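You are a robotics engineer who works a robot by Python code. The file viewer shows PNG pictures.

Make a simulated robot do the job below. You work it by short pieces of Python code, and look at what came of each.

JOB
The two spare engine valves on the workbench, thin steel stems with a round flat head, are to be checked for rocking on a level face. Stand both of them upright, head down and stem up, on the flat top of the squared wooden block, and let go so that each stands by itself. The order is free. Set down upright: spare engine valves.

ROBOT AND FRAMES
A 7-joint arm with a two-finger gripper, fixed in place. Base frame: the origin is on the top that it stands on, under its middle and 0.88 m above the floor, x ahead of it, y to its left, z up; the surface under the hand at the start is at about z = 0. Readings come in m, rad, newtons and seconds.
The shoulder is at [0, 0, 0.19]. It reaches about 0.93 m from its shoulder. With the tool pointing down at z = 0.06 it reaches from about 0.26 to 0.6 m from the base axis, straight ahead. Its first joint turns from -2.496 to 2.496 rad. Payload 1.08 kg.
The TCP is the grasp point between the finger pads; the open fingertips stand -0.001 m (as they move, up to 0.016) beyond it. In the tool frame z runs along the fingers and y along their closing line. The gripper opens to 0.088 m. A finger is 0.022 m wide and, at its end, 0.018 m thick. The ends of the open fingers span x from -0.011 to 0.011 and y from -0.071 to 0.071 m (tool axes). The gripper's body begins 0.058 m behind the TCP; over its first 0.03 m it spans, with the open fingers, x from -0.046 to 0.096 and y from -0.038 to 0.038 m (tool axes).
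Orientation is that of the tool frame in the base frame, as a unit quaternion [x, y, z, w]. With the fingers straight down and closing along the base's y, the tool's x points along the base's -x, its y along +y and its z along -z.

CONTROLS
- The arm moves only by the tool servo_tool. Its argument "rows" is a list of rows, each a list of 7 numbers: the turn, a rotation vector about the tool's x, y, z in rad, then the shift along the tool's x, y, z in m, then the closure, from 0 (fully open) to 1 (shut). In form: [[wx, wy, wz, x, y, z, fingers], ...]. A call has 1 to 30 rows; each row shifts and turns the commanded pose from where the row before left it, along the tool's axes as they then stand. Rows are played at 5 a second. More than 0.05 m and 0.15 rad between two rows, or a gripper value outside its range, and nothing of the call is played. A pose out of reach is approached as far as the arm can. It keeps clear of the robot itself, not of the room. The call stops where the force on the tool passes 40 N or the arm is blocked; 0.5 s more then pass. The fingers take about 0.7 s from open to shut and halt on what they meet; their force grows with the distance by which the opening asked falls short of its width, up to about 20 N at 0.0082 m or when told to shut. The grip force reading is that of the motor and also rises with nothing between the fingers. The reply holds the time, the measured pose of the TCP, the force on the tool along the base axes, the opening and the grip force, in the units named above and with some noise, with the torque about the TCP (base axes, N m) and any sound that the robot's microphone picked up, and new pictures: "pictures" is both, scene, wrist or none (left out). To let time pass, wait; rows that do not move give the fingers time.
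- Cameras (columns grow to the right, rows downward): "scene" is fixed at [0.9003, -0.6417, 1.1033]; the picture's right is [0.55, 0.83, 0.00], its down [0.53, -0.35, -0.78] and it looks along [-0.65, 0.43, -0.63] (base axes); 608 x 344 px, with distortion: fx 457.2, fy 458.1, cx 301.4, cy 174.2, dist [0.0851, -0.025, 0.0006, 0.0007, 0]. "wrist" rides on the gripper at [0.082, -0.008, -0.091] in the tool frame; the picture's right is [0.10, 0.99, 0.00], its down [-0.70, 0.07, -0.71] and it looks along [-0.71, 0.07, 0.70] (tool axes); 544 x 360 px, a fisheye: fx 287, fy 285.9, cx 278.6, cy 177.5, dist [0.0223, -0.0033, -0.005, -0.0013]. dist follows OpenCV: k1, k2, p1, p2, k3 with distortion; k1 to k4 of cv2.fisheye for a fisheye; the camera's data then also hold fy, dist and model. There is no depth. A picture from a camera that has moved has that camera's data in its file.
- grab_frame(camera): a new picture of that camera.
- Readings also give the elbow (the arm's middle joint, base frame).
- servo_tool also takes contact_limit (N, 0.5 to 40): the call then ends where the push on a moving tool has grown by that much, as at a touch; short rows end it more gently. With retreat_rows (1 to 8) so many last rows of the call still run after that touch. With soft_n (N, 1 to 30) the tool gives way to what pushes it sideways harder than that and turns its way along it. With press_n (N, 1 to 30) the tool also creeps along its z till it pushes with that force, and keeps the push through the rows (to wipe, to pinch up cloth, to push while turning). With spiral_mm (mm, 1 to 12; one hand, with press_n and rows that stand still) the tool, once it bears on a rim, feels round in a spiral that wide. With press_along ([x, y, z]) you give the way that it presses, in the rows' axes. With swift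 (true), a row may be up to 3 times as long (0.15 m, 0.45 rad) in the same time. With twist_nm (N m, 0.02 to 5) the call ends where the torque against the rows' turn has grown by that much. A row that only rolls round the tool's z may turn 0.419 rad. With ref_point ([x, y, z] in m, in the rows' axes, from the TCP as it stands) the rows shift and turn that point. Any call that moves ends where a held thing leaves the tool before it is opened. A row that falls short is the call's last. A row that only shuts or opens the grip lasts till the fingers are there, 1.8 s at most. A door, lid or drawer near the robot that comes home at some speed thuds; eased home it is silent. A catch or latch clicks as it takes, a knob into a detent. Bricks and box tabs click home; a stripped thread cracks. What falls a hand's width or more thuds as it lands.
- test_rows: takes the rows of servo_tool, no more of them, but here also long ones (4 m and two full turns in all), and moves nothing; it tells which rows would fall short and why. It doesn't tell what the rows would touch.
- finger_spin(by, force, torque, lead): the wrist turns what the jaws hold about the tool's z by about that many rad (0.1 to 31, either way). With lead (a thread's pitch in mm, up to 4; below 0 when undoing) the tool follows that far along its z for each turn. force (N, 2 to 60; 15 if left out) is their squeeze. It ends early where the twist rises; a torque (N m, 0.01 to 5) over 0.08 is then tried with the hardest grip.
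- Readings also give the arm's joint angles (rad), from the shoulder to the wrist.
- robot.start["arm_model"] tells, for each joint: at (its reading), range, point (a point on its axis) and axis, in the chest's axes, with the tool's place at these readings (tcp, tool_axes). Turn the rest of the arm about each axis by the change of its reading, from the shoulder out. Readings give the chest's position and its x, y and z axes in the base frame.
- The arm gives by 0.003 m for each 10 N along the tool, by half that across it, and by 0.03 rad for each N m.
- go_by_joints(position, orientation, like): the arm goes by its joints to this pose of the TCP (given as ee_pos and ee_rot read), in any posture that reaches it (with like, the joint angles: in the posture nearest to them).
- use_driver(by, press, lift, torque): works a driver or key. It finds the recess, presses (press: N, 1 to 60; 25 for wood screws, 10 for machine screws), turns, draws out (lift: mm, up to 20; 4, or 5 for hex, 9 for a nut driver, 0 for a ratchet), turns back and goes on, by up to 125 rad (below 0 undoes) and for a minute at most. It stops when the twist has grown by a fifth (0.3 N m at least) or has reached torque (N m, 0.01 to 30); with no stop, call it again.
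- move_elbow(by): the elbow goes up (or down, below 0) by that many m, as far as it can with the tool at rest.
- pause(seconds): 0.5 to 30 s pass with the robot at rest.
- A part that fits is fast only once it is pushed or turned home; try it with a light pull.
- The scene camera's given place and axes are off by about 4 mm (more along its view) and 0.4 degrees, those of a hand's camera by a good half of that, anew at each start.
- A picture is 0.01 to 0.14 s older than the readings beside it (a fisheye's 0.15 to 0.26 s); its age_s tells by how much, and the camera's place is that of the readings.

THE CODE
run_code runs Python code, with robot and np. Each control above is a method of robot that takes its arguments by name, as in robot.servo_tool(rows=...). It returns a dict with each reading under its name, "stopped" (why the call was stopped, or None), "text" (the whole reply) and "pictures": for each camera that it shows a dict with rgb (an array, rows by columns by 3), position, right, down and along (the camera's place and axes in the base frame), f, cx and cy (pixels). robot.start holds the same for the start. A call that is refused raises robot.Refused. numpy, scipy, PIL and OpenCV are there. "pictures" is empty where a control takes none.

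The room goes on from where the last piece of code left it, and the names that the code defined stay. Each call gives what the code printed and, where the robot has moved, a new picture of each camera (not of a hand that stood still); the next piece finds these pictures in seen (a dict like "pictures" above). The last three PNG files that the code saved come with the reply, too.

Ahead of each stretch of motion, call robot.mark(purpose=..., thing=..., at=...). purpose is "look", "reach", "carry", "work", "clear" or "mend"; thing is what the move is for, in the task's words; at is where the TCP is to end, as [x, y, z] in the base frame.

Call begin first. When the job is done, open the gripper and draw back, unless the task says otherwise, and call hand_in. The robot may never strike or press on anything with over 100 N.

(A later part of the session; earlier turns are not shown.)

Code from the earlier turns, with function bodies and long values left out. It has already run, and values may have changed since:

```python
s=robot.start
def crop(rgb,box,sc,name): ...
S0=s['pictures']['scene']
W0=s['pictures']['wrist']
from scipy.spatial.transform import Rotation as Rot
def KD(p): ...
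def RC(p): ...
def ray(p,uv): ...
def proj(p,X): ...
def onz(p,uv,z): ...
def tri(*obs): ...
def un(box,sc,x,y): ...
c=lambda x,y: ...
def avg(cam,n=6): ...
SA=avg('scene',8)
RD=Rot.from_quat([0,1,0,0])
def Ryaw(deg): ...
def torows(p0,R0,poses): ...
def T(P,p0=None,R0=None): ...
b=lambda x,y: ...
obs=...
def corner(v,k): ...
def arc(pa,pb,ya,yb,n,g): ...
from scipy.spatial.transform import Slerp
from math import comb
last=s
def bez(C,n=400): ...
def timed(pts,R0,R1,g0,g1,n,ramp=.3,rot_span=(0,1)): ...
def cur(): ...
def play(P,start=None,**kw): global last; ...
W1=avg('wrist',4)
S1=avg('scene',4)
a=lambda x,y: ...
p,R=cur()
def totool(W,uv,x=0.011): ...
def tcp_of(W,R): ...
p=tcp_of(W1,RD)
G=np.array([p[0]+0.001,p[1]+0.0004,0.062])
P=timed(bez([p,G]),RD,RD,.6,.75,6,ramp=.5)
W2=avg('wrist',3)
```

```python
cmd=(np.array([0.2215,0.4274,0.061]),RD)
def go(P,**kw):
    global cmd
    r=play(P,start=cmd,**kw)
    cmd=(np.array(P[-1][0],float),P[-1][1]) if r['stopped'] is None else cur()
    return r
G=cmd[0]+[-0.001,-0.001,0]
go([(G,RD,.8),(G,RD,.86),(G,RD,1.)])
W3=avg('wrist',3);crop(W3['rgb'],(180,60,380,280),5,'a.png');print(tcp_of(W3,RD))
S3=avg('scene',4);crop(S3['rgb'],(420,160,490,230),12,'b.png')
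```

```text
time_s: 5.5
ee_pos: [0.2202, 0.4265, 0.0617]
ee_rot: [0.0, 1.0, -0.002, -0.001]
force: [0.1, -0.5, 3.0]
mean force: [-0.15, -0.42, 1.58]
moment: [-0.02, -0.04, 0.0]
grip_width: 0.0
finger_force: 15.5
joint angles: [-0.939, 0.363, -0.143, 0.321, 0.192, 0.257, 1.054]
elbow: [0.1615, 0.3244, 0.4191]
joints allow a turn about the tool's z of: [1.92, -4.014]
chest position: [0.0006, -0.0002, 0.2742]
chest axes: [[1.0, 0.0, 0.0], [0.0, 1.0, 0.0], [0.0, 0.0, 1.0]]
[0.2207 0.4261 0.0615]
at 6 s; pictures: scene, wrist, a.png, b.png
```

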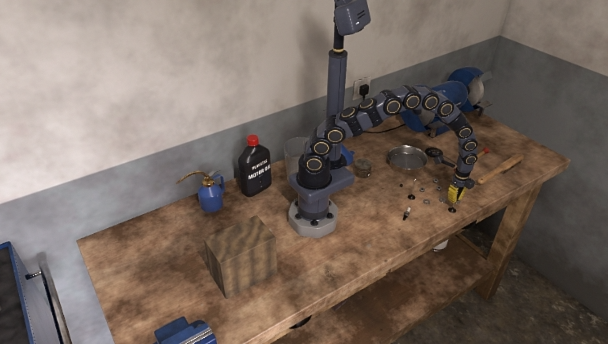

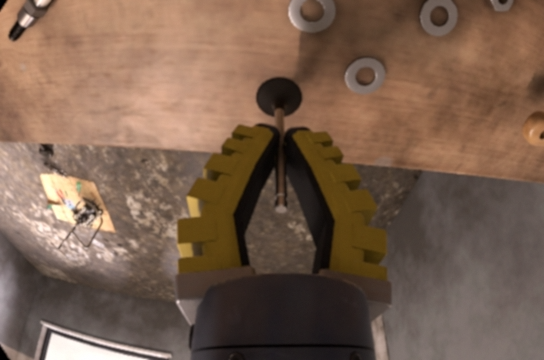

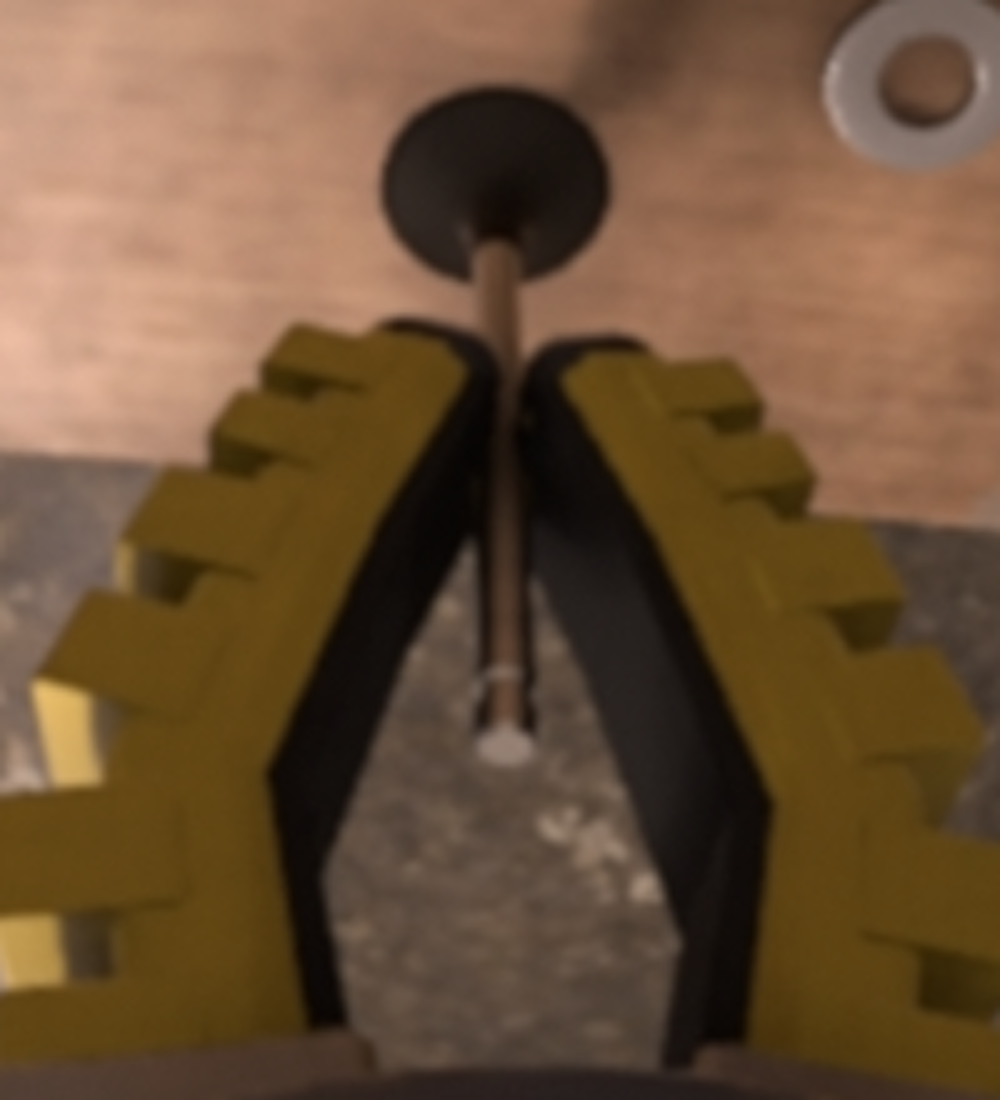

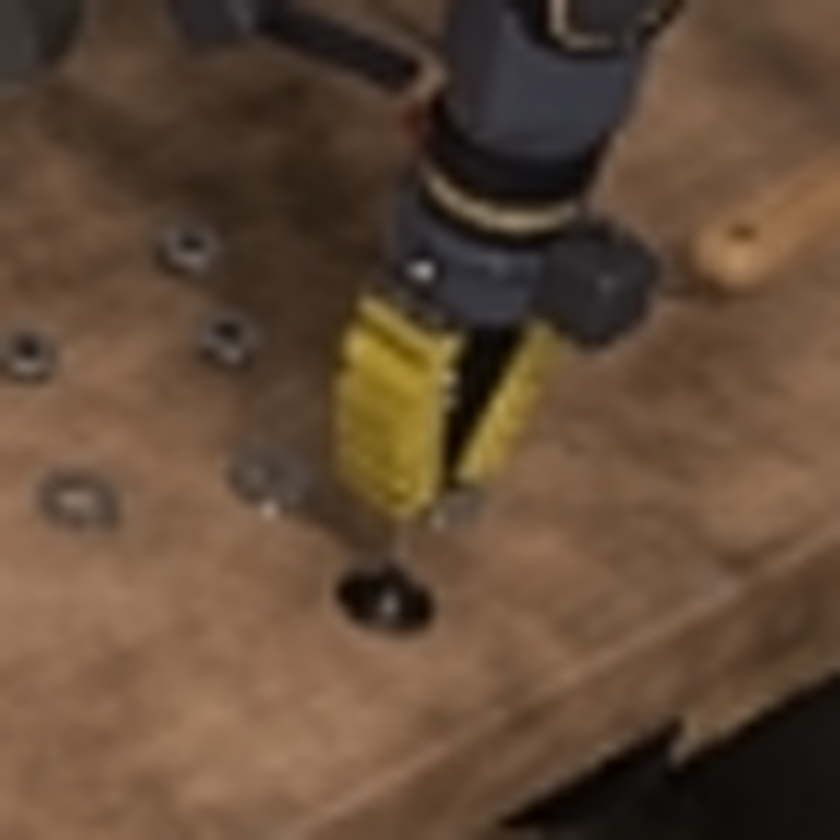

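```python
p0=cmd[0];B1=np.array([0.065,-0.333,0.230])
pts=bez([p0,p0+[0,0,.17],(0.45,0.2,0.25),(0.44,-0.3,0.28),B1+[0,0,.075],B1])
P=timed(pts,RD,Ryaw(-90),1,1,30,ramp=.25,rot_span=(.06,.95))
Q=np.array([q[0] for q in P]);print(np.c_[Q,np.hypot(Q[:,0],Q[:,1])][::2],np.linalg.norm(np.diff(Q,axis=0),axis=1).max())
assert np.hypot(Q[:,0],Q[:,1]).min()>.29
robot.mark(purpose='carry',thing='spare engine valve',at=[0.065,-0.333,0.215])
go(P)
W4=avg('wrist',4);crop(W4['rgb'],(180,60,380,280),5,'a.png');crop(W4['rgb'],(0,0,544,360),2.5,'c.png')
S4=avg('scene',4);crop(S4['rgb'],(190,180,290,300),9,'b.png');print(tcp_of(W4,Ryaw(-90)))
```

```text
[[ 0.2206  0.4263  0.0653  0.48  ]
 [ 0.225   0.4215  0.0974  0.4778]
 [ 0.2465  0.3928  0.1449  0.4637]
 [ 0.279   0.3351  0.1834  0.436 ]
 [ 0.3076  0.2636  0.2097  0.4051]
 [ 0.3274  0.187   0.2283  0.377 ]
 [ 0.3373  0.1075  0.2424  0.354 ]
 [ 0.3365  0.0269  0.2537  0.3376]
 [ 0.3239 -0.0529  0.2626  0.3281]
 [ 0.2982 -0.1297  0.2694  0.3251]
 [ 0.2585 -0.2005  0.2738  0.3272]
 [ 0.2048 -0.2614  0.2746  0.3321]
 [ 0.1424 -0.3058  0.2694  0.3373]
 [ 0.0885 -0.328   0.2556  0.3398]
 [ 0.0655 -0.3329  0.2342  0.3393]] 0.04069229385867599
time_s: 11.8
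ee_pos: [0.0622, -0.3319, 0.2294]
ee_rot: [0.707, 0.707, 0.001, -0.003]
force: [1.1, -0.6, 0.3]
moment: [-0.01, 0.01, -0.01]
grip_width: 0.0
finger_force: 15.6
joint angles: [1.26, 0.096, 0.232, 0.506, -0.586, 0.298, 0.564]
elbow: [-0.0095, -0.2219, 0.5706]
joints allow a turn about the tool's z of: [3.316, -3.84]
chest position: [0.0006, -0.0002, 0.2742]
chest axes: [[1.0, 0.0, 0.0], [0.0, 1.0, 0.0], [0.0, 0.0, 1.0]]
[ 0.0631 -0.3317  0.2297]
at 12 s; pictures: scene, wrist, a.png, c.png, b.png
```

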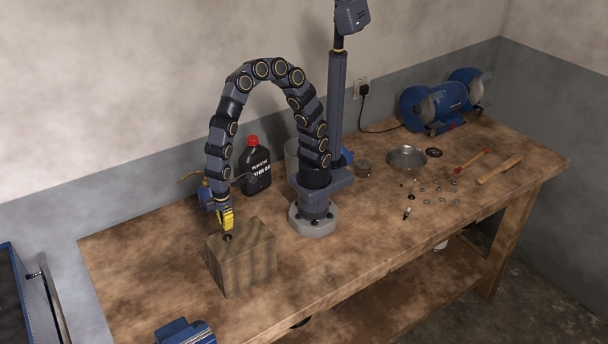

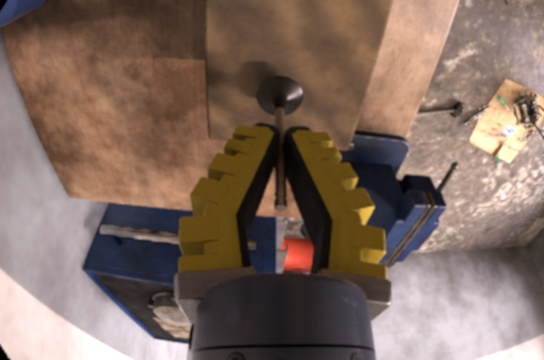

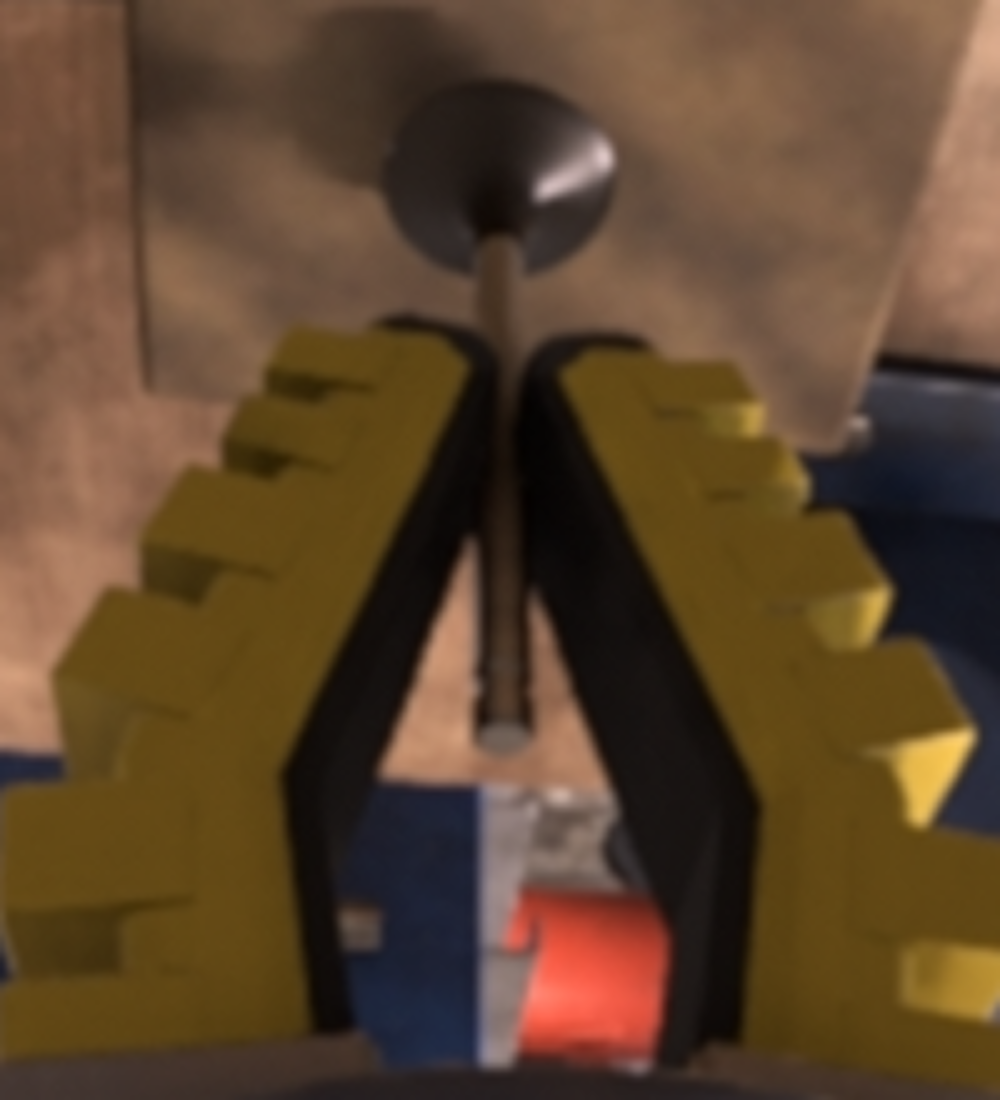

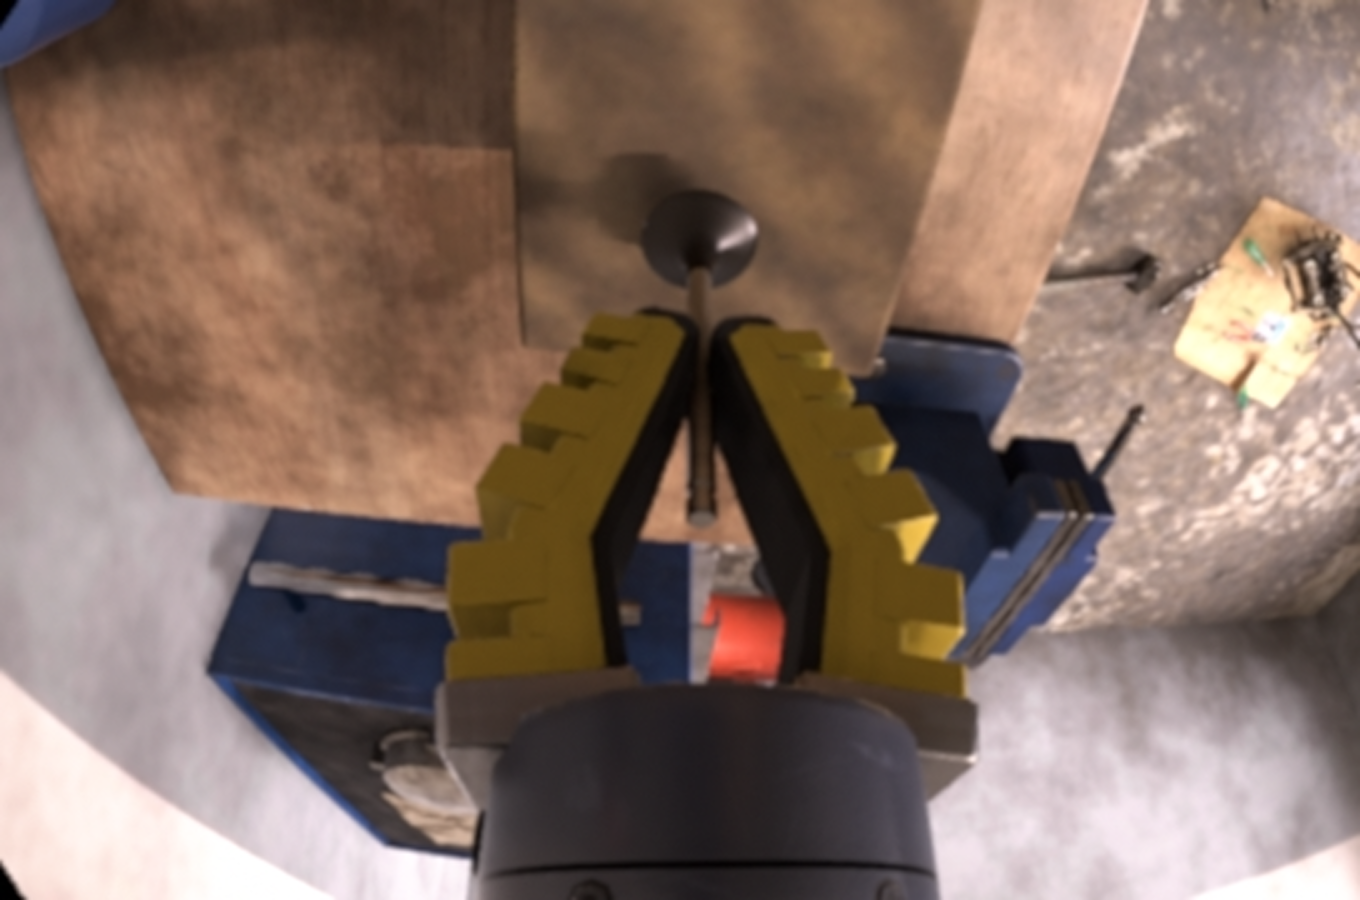

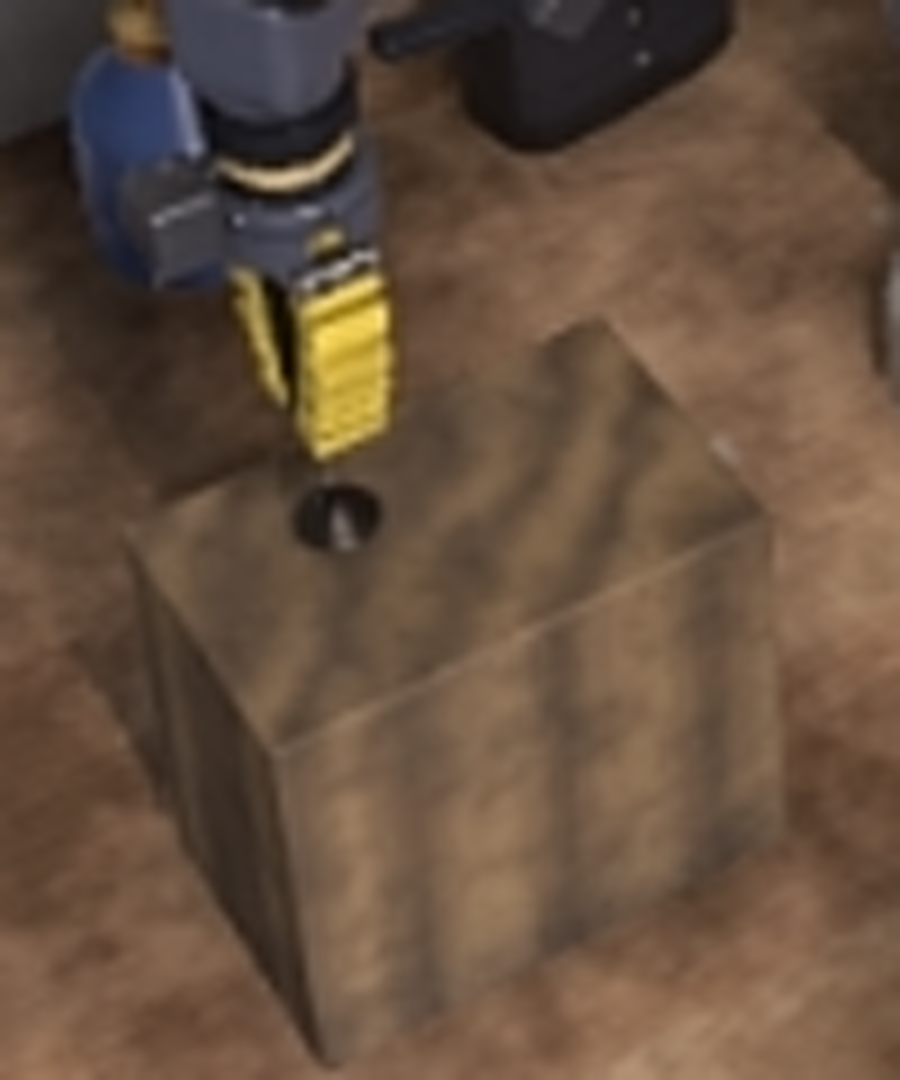

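```python
a=lambda x,y:un((180,60),5,x,y)
print(tri((W4,a(150,390)),(SA,obs[(-1,-1,1)])),tri((W4,a(843,452)),(SA,obs[(1,-1,1)])))
print('head',tri((W4,a(500,179)),(S4,un((190,180),9,338,518))))
for z in (.15,.155,.16): print(z,np.linalg.norm(onz(W4,a(150,390),z)-onz(W4,a(843,452),z)))
```

```text
(array([ 0.015 , -0.384 ,  0.1516]), [0.0024, 0.0024]) (array([ 0.1213, -0.3822,  0.1543]), [0.0018, 0.0018])
head (array([ 0.063 , -0.3321,  0.1725]), [0.0018, 0.0018])
0.15 0.10737610867716108
0.155 0.10424012419476734
0.16 0.10110413971237363
at 12 s; pictures: none, as the robot has not moved
```

```python
R90=Ryaw(-90)
dz=np.cumsum([.003,.003,.002,.0015]+[.001]*12)
go([(B1-[0,0,d],R90,1.) for d in dz],contact_limit=2.0)
W5=avg('wrist',3);crop(W5['rgb'],(180,60,380,280),5,'a.png')
S5=avg('scene',4);crop(S5['rgb'],(190,180,290,300),9,'b.png');print(tcp_of(W5,R90),last['stopped'])
```

```text
time_s: 14.2
ee_pos: [0.0618, -0.3335, 0.2159]
ee_rot: [0.707, 0.707, 0.001, -0.002]
force: [0.2, 0.1, 0.0]
moment: [0.0, -0.01, -0.03]
grip_width: 0.0
finger_force: 15.1
joint angles: [1.271, 0.106, 0.225, 0.511, -0.588, 0.281, 0.567]
elbow: [-0.0057, -0.2275, 0.5687]
joints allow a turn about the tool's z of: [3.316, -3.84]
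chest position: [0.0006, -0.0002, 0.2742]
chest axes: [[1.0, 0.0, 0.0], [0.0, 1.0, 0.0], [0.0, 0.0, 1.0]]
stopped in row 9: the force on the tool changed by as much as was asked; the commanded pose now lies on the row's line, as far along as the tool got
[ 0.0626 -0.3318  0.2173] stopped in row 9: the force on the tool changed by as much as was asked; the commanded pose now lies on the row's line, as far along as the tool got
at 14 s; pictures: scene, wrist, a.png, b.png
```

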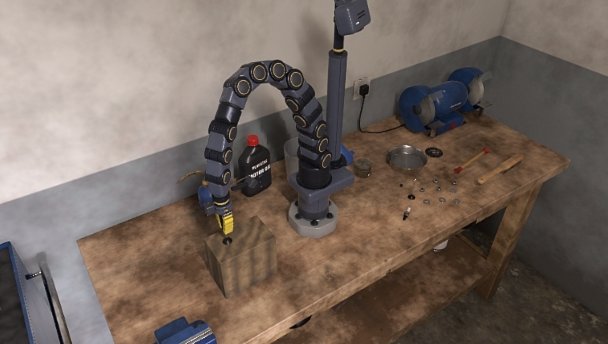

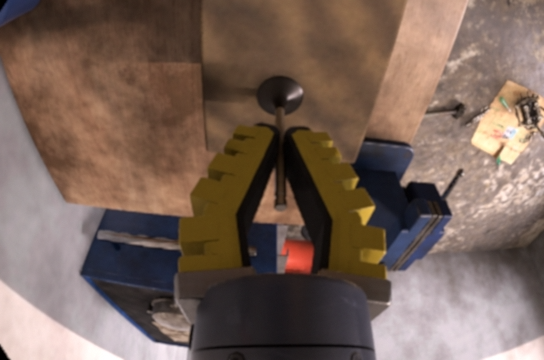

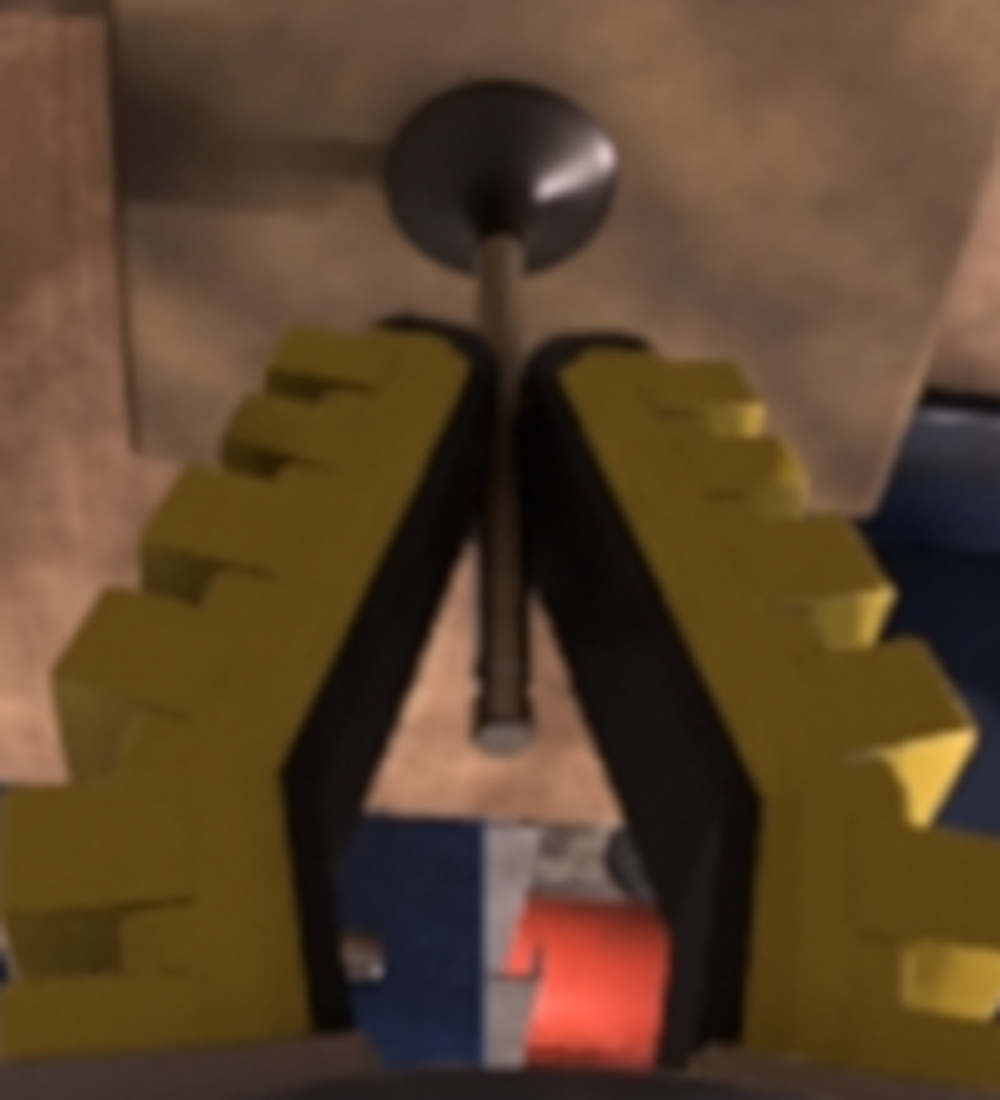

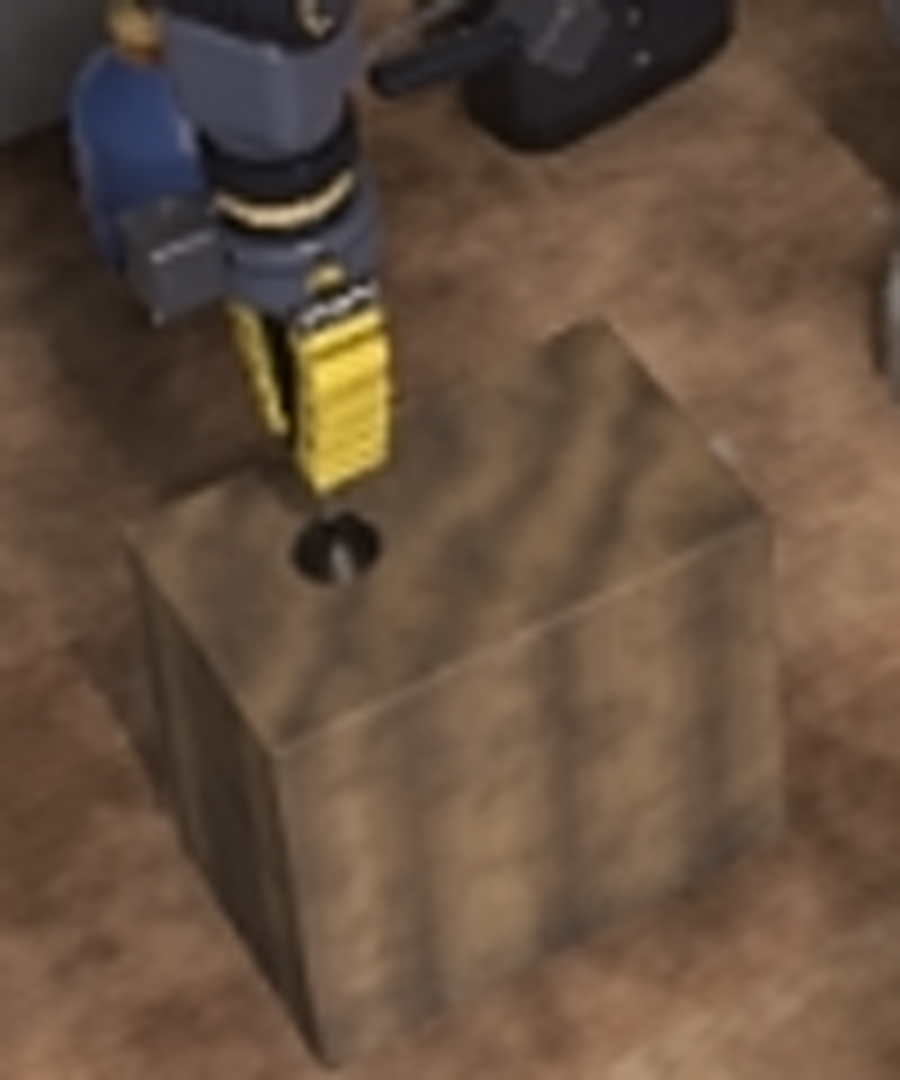

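```python
cmd=(np.array([0.065,-0.333,0.2170]),R90)
robot.mark(purpose='clear',thing='spare engine valve',at=[0.065,-0.333,0.27])
G=cmd[0]
go([(G,R90,.9),(G,R90,.8),(G,R90,.6)])
W6=avg('wrist',3);crop(W6['rgb'],(180,60,380,280),5,'a.png');print(tcp_of(W6,R90))
```

```text
time_s: 15.2
ee_pos: [0.0618, -0.3336, 0.2158]
ee_rot: [0.707, 0.707, 0.001, -0.002]
force: [0.2, -0.5, -0.2]
mean force: [0.24, 0.04, 0.05]
moment: [-0.01, -0.02, 0.0]
grip_width: 0.0364
finger_force: 3.2
joint angles: [1.271, 0.106, 0.225, 0.511, -0.588, 0.281, 0.567]
elbow: [-0.0057, -0.2275, 0.5687]
joints allow a turn about the tool's z of: [3.316, -3.84]
chest position: [0.0006, -0.0002, 0.2742]
chest axes: [[1.0, 0.0, 0.0], [0.0, 1.0, 0.0], [0.0, 0.0, 1.0]]
[ 0.0626 -0.3318  0.2172]
at 15 s; pictures: scene, wrist, a.png
```

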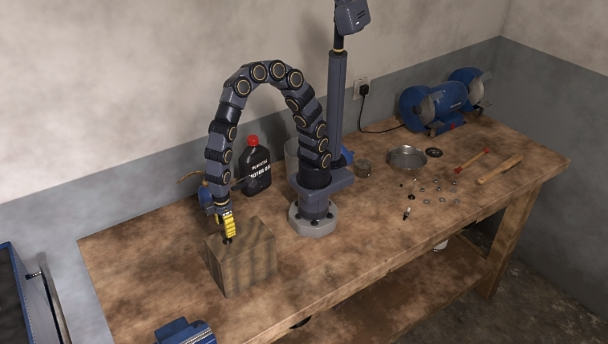

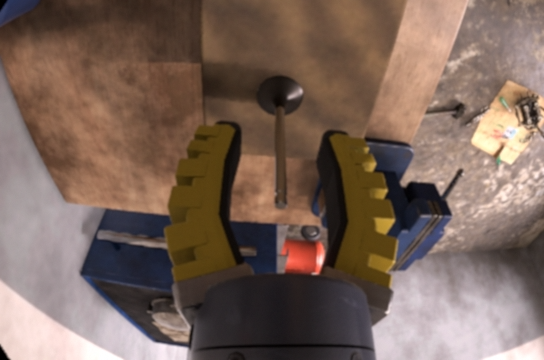

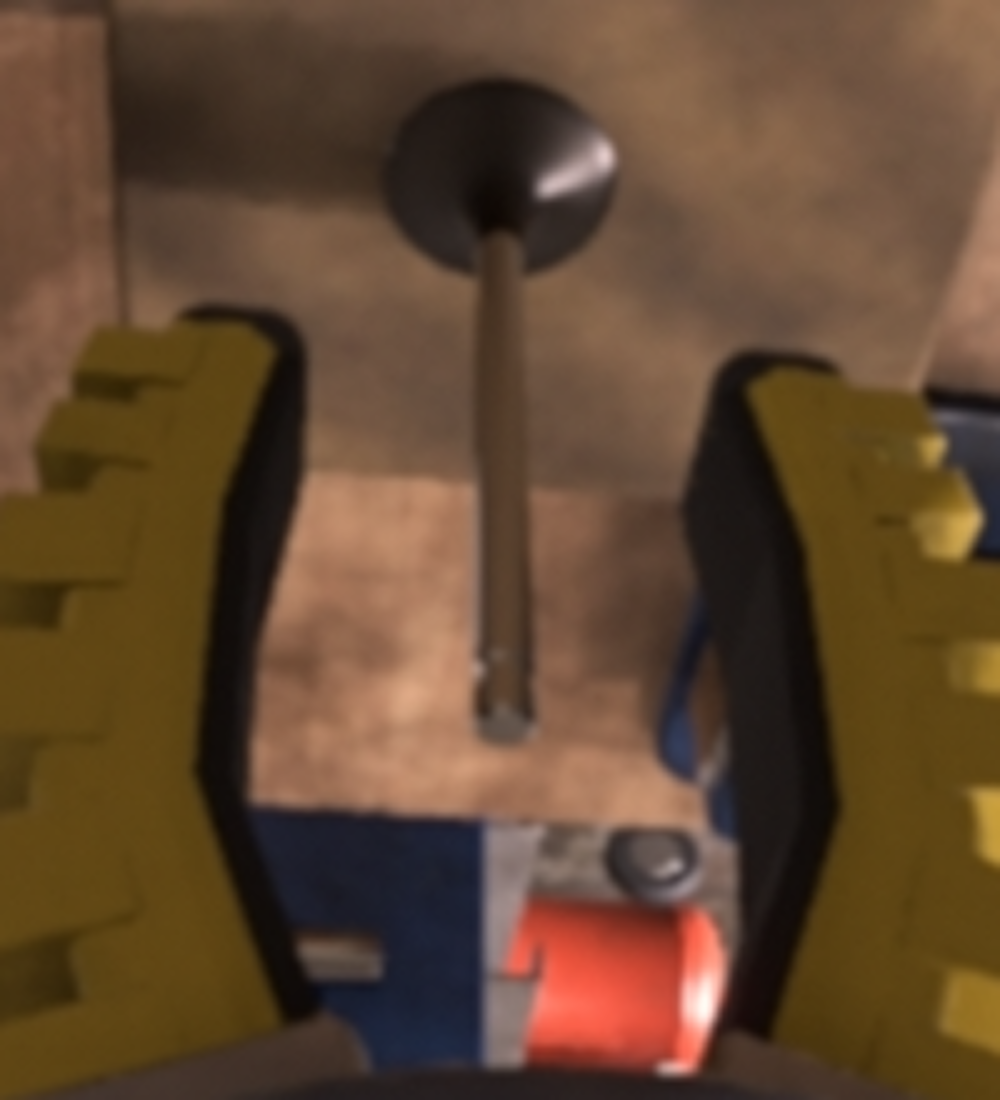

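```python
U=cmd[0]+[0,0,.048]
Pa=timed(bez([cmd[0],U]),R90,R90,.6,.6,4,ramp=.5)
V=np.array([0.0968,0.3585,0.125])
pts=bez([U,U+[0.04,0.015,.03],(0.42,-0.24,0.28),(0.42,0.25,0.22),V+[0,0,.07],V])
Pb=timed(pts,R90,RD,.6,.6,26,ramp=.22,rot_span=(.05,.95))
Q=np.array([q[0] for q in Pb]);print(np.c_[Q,np.hypot(Q[:,0],Q[:,1])][::2],np.linalg.norm(np.diff(Q,axis=0),axis=1).max())
t=T(Pa+Pb,*cmd);print(t);assert 'every row' in t
go(Pa)
robot.mark(purpose='reach',thing='second spare engine valve',at=[0.0968,0.3585,0.061])
go(Pb)
W7=avg('wrist',4);crop(W7['rgb'],(180,30,380,250),5,'a.png');print(tcp_of(W7,RD))
S7=avg('scene',4);crop(S7['rgb'],(190,180,290,300),9,'b.png')
```

```text
[[ 0.0697 -0.3314  0.2676  0.3386]
 [ 0.1081 -0.3157  0.2757  0.3337]
 [ 0.1688 -0.2764  0.2777  0.3239]
 [ 0.2252 -0.2172  0.2738  0.3128]
 [ 0.2663 -0.1467  0.2663  0.304 ]
 [ 0.291  -0.0691  0.2564  0.2991]
 [ 0.2991  0.0117  0.2448  0.2993]
 [ 0.291   0.0922  0.2318  0.3052]
 [ 0.2675  0.1695  0.2175  0.3167]
 [ 0.2296  0.2405  0.2013  0.3325]
 [ 0.1789  0.3018  0.1819  0.3508]
 [ 0.1255  0.3439  0.1577  0.3661]
 [ 0.0976  0.3582  0.1305  0.3713]] 0.041058137117323326
every row is in reach
time_s: 16.5
ee_pos: [0.0633, -0.3319, 0.2641]
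ee_rot: [0.707, 0.707, 0.001, -0.002]
force: [0.3, 2.0, 0.3]
moment: [-0.03, 0.0, -0.03]
grip_width: 0.0364
finger_force: 3.8
joint angles: [1.227, 0.072, 0.246, 0.483, -0.565, 0.347, 0.539]
elbow: [-0.0129, -0.2034, 0.5895]
joints allow a turn about the tool's z of: [3.316, -3.84]
chest position: [0.0006, -0.0002, 0.2742]
chest axes: [[1.0, 0.0, 0.0], [0.0, 1.0, 0.0], [0.0, 0.0, 1.0]]
time_s: 22.5
ee_pos: [0.0953, 0.3597, 0.125]
ee_rot: [0.003, 1.0, 0.0, -0.002]
force: [0.5, 0.7, 0.2]
moment: [0.01, 0.0, -0.02]
grip_width: 0.0364
finger_force: 2.9
joint angles: [-1.253, 0.215, -0.101, 0.496, 0.335, 0.176, 1.089]
elbow: [0.0589, 0.2858, 0.5022]
joints allow a turn about the tool's z of: [0.349, -0.349]
chest position: [0.0006, -0.0002, 0.2742]
chest axes: [[1.0, 0.0, 0.0], [0.0, 1.0, 0.0], [0.0, 0.0, 1.0]]
[0.0961 0.36   0.1262]
at 23 s; pictures: scene, wrist, a.png, b.png
```

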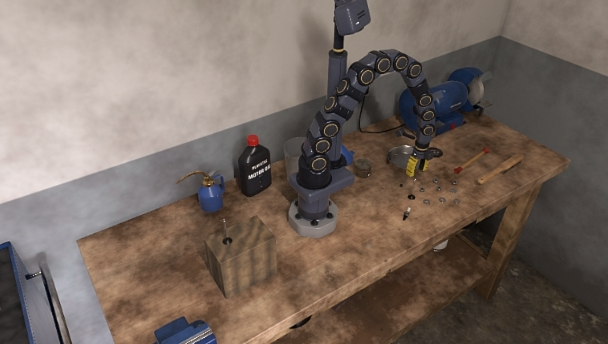

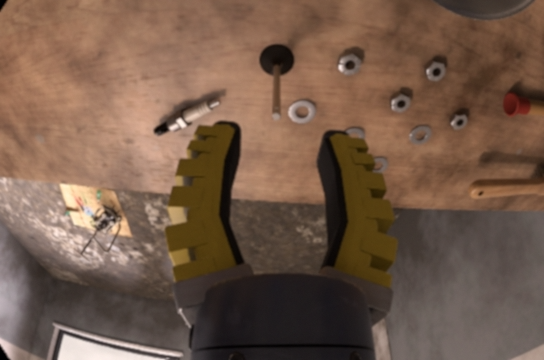

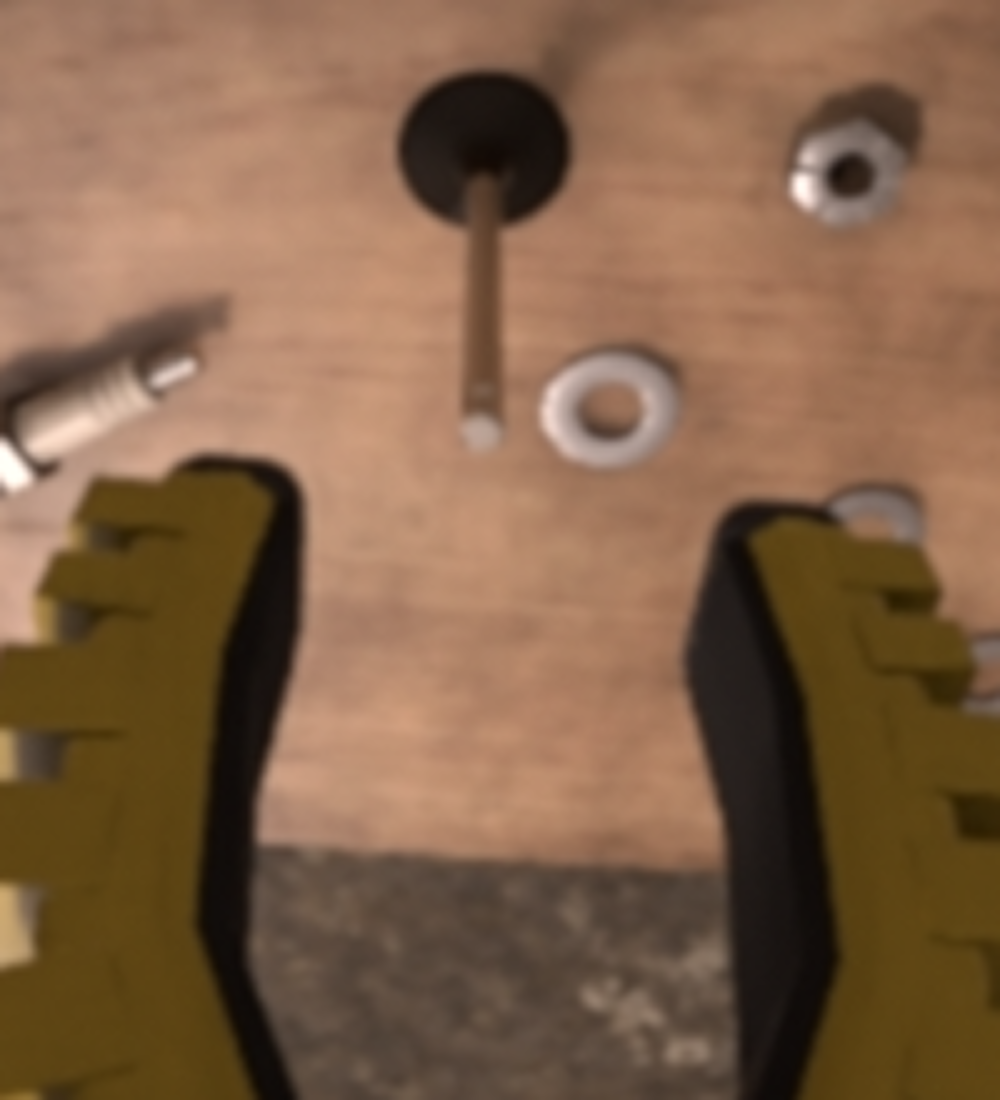

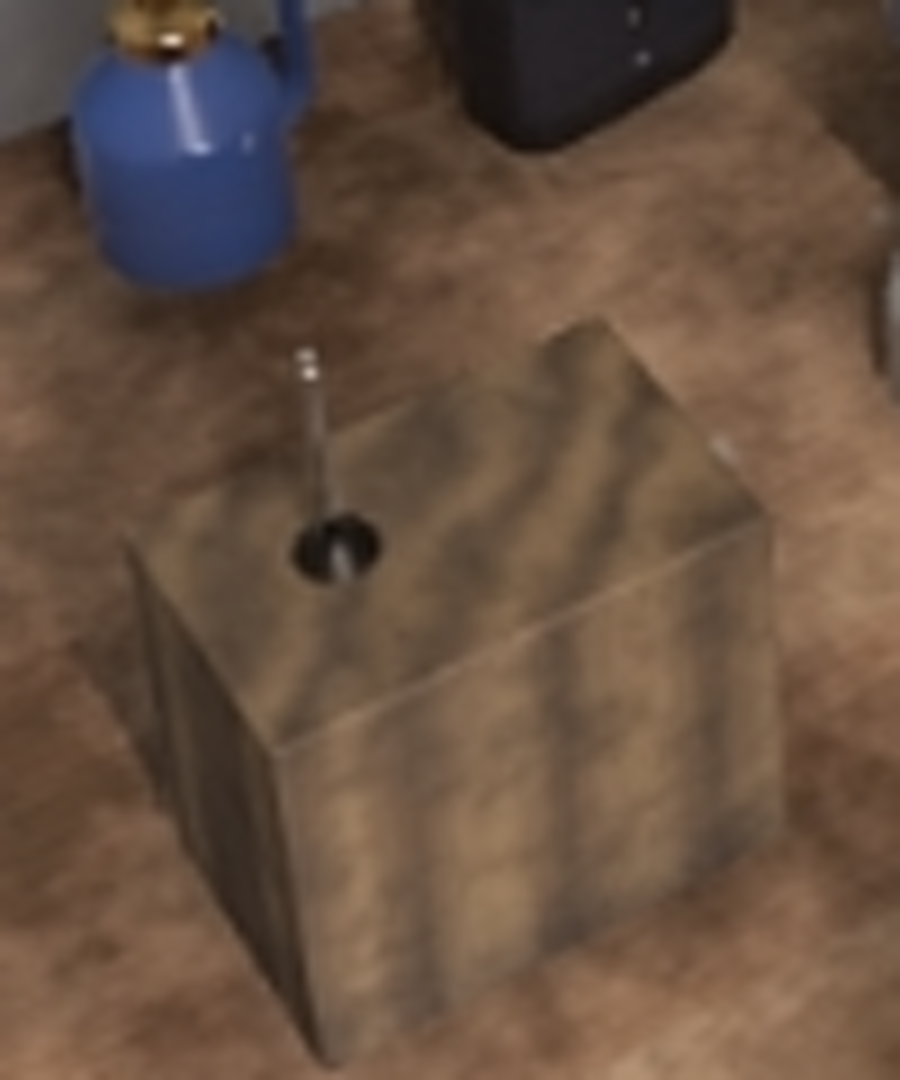

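```python
a=lambda x,y:un((180,30),5,x,y)
print('head',onz(W7,a(484,149),0.002),'top',onz(W7,a(483,432),0.0853),tri((W7,a(483,432)),(W0,c(286,377)),(S0,un((370,140),7,317,277))))
G=np.array([0.0975,0.3583,0.061])
Pd=timed(bez([cmd[0],G]),RD,RD,.6,.75,6,ramp=.5)
B2=np.array([0.066,-0.266,0.226])
pts=bez([G,G+[0,0,.16],(0.42,0.27,0.24),(0.45,-0.23,0.28),B2+[0,0,.075],B2])
Pc=timed(pts,RD,R90,1,1,30,ramp=.25,rot_span=(.06,.95))
Q=np.array([q[0] for q in Pc]);print(np.c_[Q,np.hypot(Q[:,0],Q[:,1])][::2],np.linalg.norm(np.diff(Q,axis=0),axis=1).max())
print(T(Pd+Pc[:8]+Pc[9::2]+[(B2-[0,0,.012],R90,1),(B2+[0,0,.07],R90,.5)],*cmd))
```

```text
head [0.0988 0.3591 0.002 ] top [0.0992 0.3594 0.0853] (array([0.0972, 0.3591, 0.0875]), [0.0005, 0.0008, 0.0012])
[[ 0.0976  0.3583  0.0649  0.3713]
 [ 0.1034  0.3563  0.094   0.371 ]
 [ 0.1321  0.3422  0.1376  0.3668]
 [ 0.1796  0.3075  0.1749  0.3561]
 [ 0.2264  0.2571  0.2015  0.3426]
 [ 0.264   0.1968  0.2212  0.3293]
 [ 0.2899  0.1294  0.2366  0.3174]
 [ 0.3019  0.0577  0.249   0.3074]
 [ 0.2986 -0.0153  0.2588  0.299 ]
 [ 0.279  -0.086   0.2662  0.292 ]
 [ 0.2434 -0.1504  0.2705  0.2861]
 [ 0.1933 -0.2045  0.2707  0.2814]
 [ 0.1354 -0.2429  0.2646  0.278 ]
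 [ 0.0865 -0.2618  0.2502  0.2757]
 [ 0.0664 -0.266   0.2298  0.2741]] 0.0369378328757893
every row is in reach
at 23 s; pictures: scene, wrist
```

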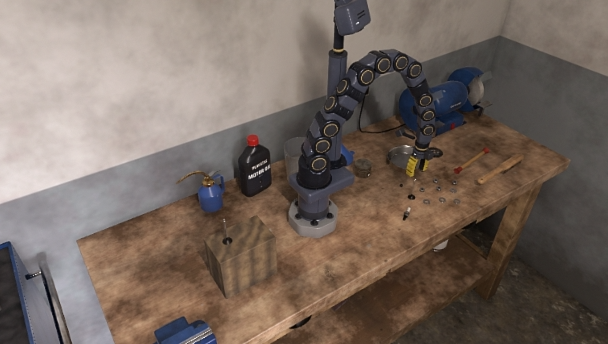

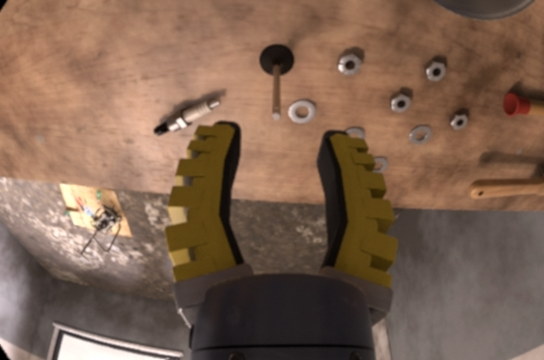

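```python
G=np.array([0.0985,0.3572,0.061])
go(timed(bez([cmd[0],G]),RD,RD,.6,.75,6,ramp=.5))
W8=avg('wrist',3);crop(W8['rgb'],(180,60,380,280),5,'a.png');print(tcp_of(W8,RD))
```

```text
time_s: 24.0
ee_pos: [0.0986, 0.3584, 0.0599]
ee_rot: [0.002, 1.0, 0.002, 0.0]
force: [-0.5, 0.4, -0.4]
moment: [0.03, -0.03, 0.0]
grip_width: 0.0235
finger_force: 3.6
joint angles: [-1.257, 0.278, -0.079, 0.497, 0.335, 0.108, 1.059]
elbow: [0.0733, 0.3073, 0.4481]
joints allow a turn about the tool's z of: [2.443, -0.698]
chest position: [0.0006, -0.0002, 0.2742]
chest axes: [[1.0, 0.0, 0.0], [0.0, 1.0, 0.0], [0.0, 0.0, 1.0]]
[0.0995 0.3577 0.0588]
at 24 s; pictures: scene, wrist, a.png
```

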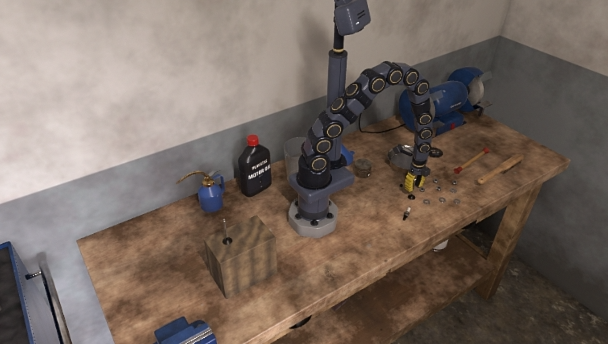

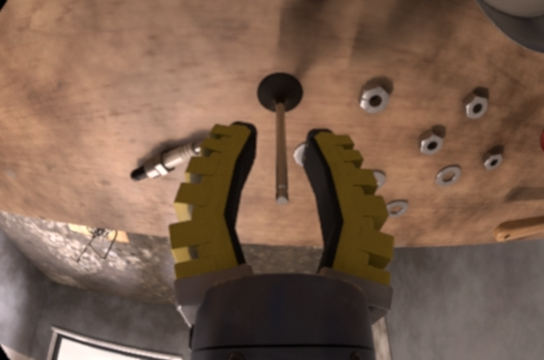

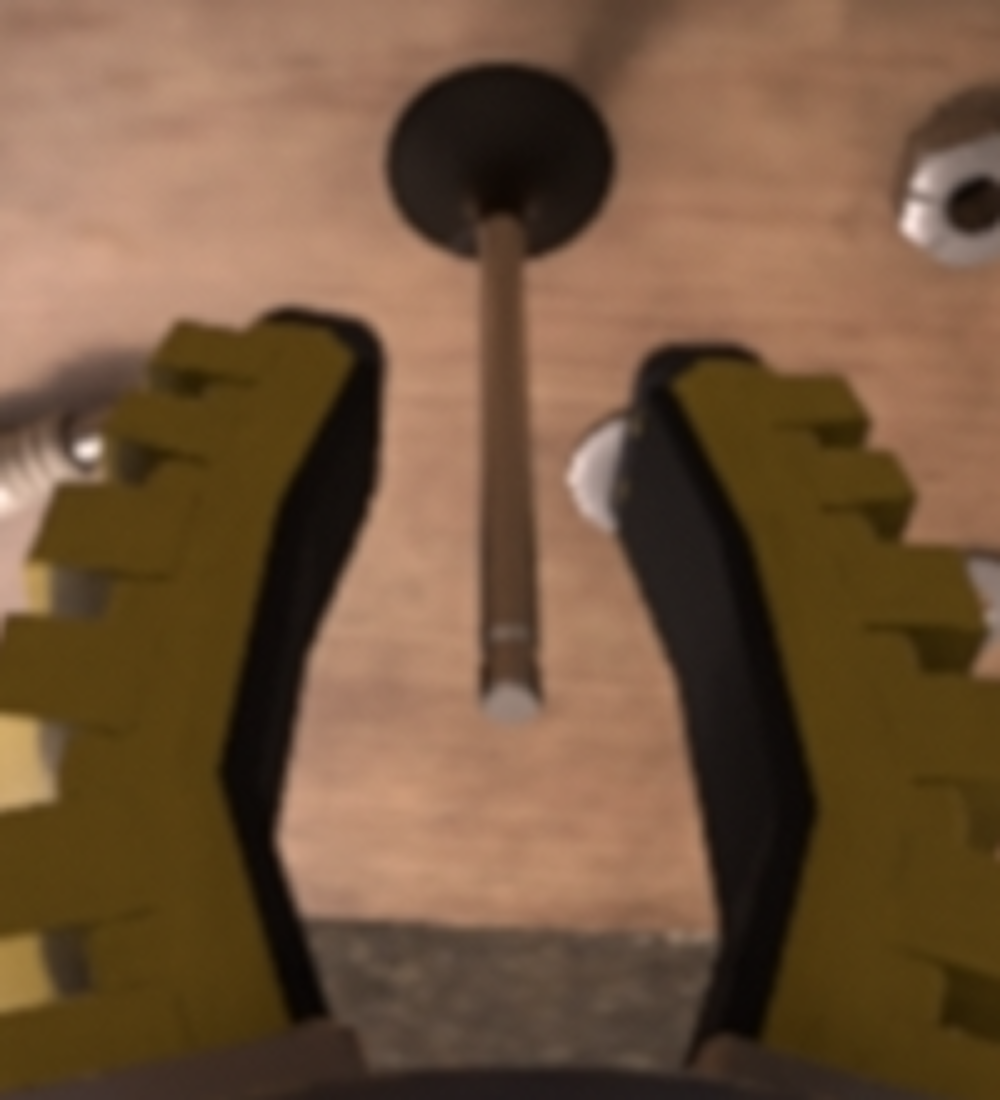

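```python
go([(G,RD,.86),(G,RD,1.)])
W9=avg('wrist',3);crop(W9['rgb'],(180,60,380,280),5,'a.png');print(tcp_of(W9,RD))
```

```text
time_s: 25.0
ee_pos: [0.1003, 0.358, 0.0612]
ee_rot: [0.002, 1.0, 0.002, 0.0]
force: [0.1, 0.8, 2.9]
mean force: [-0.19, 0.1, 0.79]
moment: [-0.07, 0.02, -0.02]
grip_width: 0.0
finger_force: 14.4
joint angles: [-1.257, 0.278, -0.079, 0.497, 0.335, 0.11, 1.059]
elbow: [0.0726, 0.3111, 0.4518]
joints allow a turn about the tool's z of: [2.443, -0.698]
chest position: [0.0006, -0.0002, 0.2742]
chest axes: [[1.0, 0.0, 0.0], [0.0, 1.0, 0.0], [0.0, 0.0, 1.0]]
[0.0991 0.3569 0.0599]
at 25 s; pictures: scene, wrist, a.png
```

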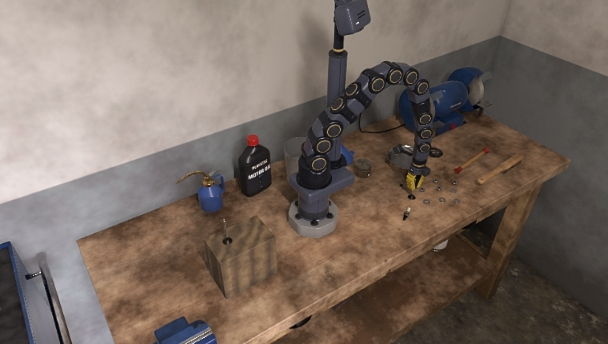

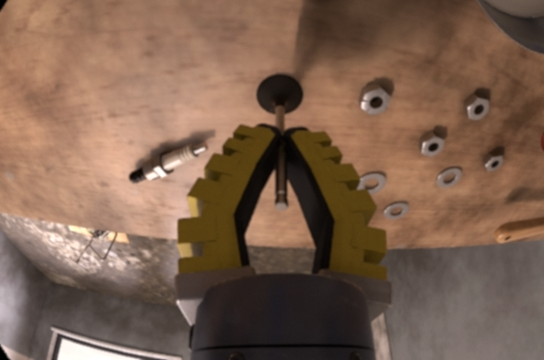

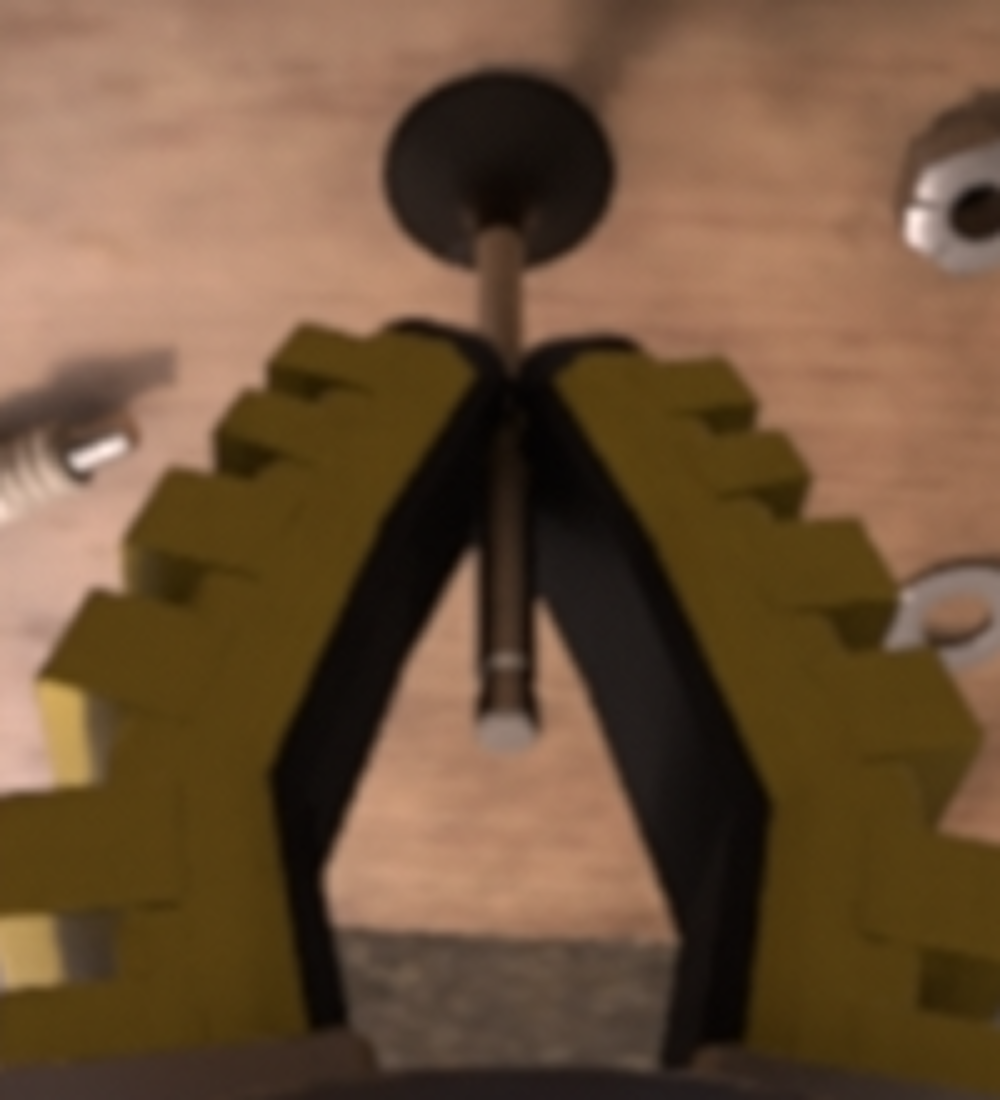

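```python
pts=bez([G,G+[0,0,.16],(0.42,0.27,0.24),(0.45,-0.23,0.28),B2+[0,0,.075],B2])
Pc=timed(pts,RD,R90,1,1,30,ramp=.25,rot_span=(.06,.95))
robot.mark(purpose='carry',thing='second spare engine valve',at=[0.066,-0.266,0.216])
go(Pc)
W10=avg('wrist',3);crop(W10['rgb'],(180,60,380,280),5,'a.png');print(tcp_of(W10,R90))
S10=avg('scene',4);crop(S10['rgb'],(190,170,290,290),9,'b.png')
```

```text
time_s: 31.4
ee_pos: [0.064, -0.2643, 0.2274]
ee_rot: [0.709, 0.706, 0.0, -0.001]
force: [-0.2, 0.8, -0.3]
moment: [0.02, 0.0, 0.01]
grip_width: 0.0
finger_force: 14.4
joint angles: [1.319, 0.038, 0.106, 0.593, -0.339, 0.229, 0.496]
elbow: [0.0123, -0.1718, 0.5908]
joints allow a turn about the tool's z of: [3.491, -4.014]
chest position: [0.0006, -0.0002, 0.2742]
chest axes: [[1.0, 0.0, 0.0], [0.0, 1.0, 0.0], [0.0, 0.0, 1.0]]
[ 0.0655 -0.263   0.2267]
at 31 s; pictures: scene, wrist, a.png, b.png
```

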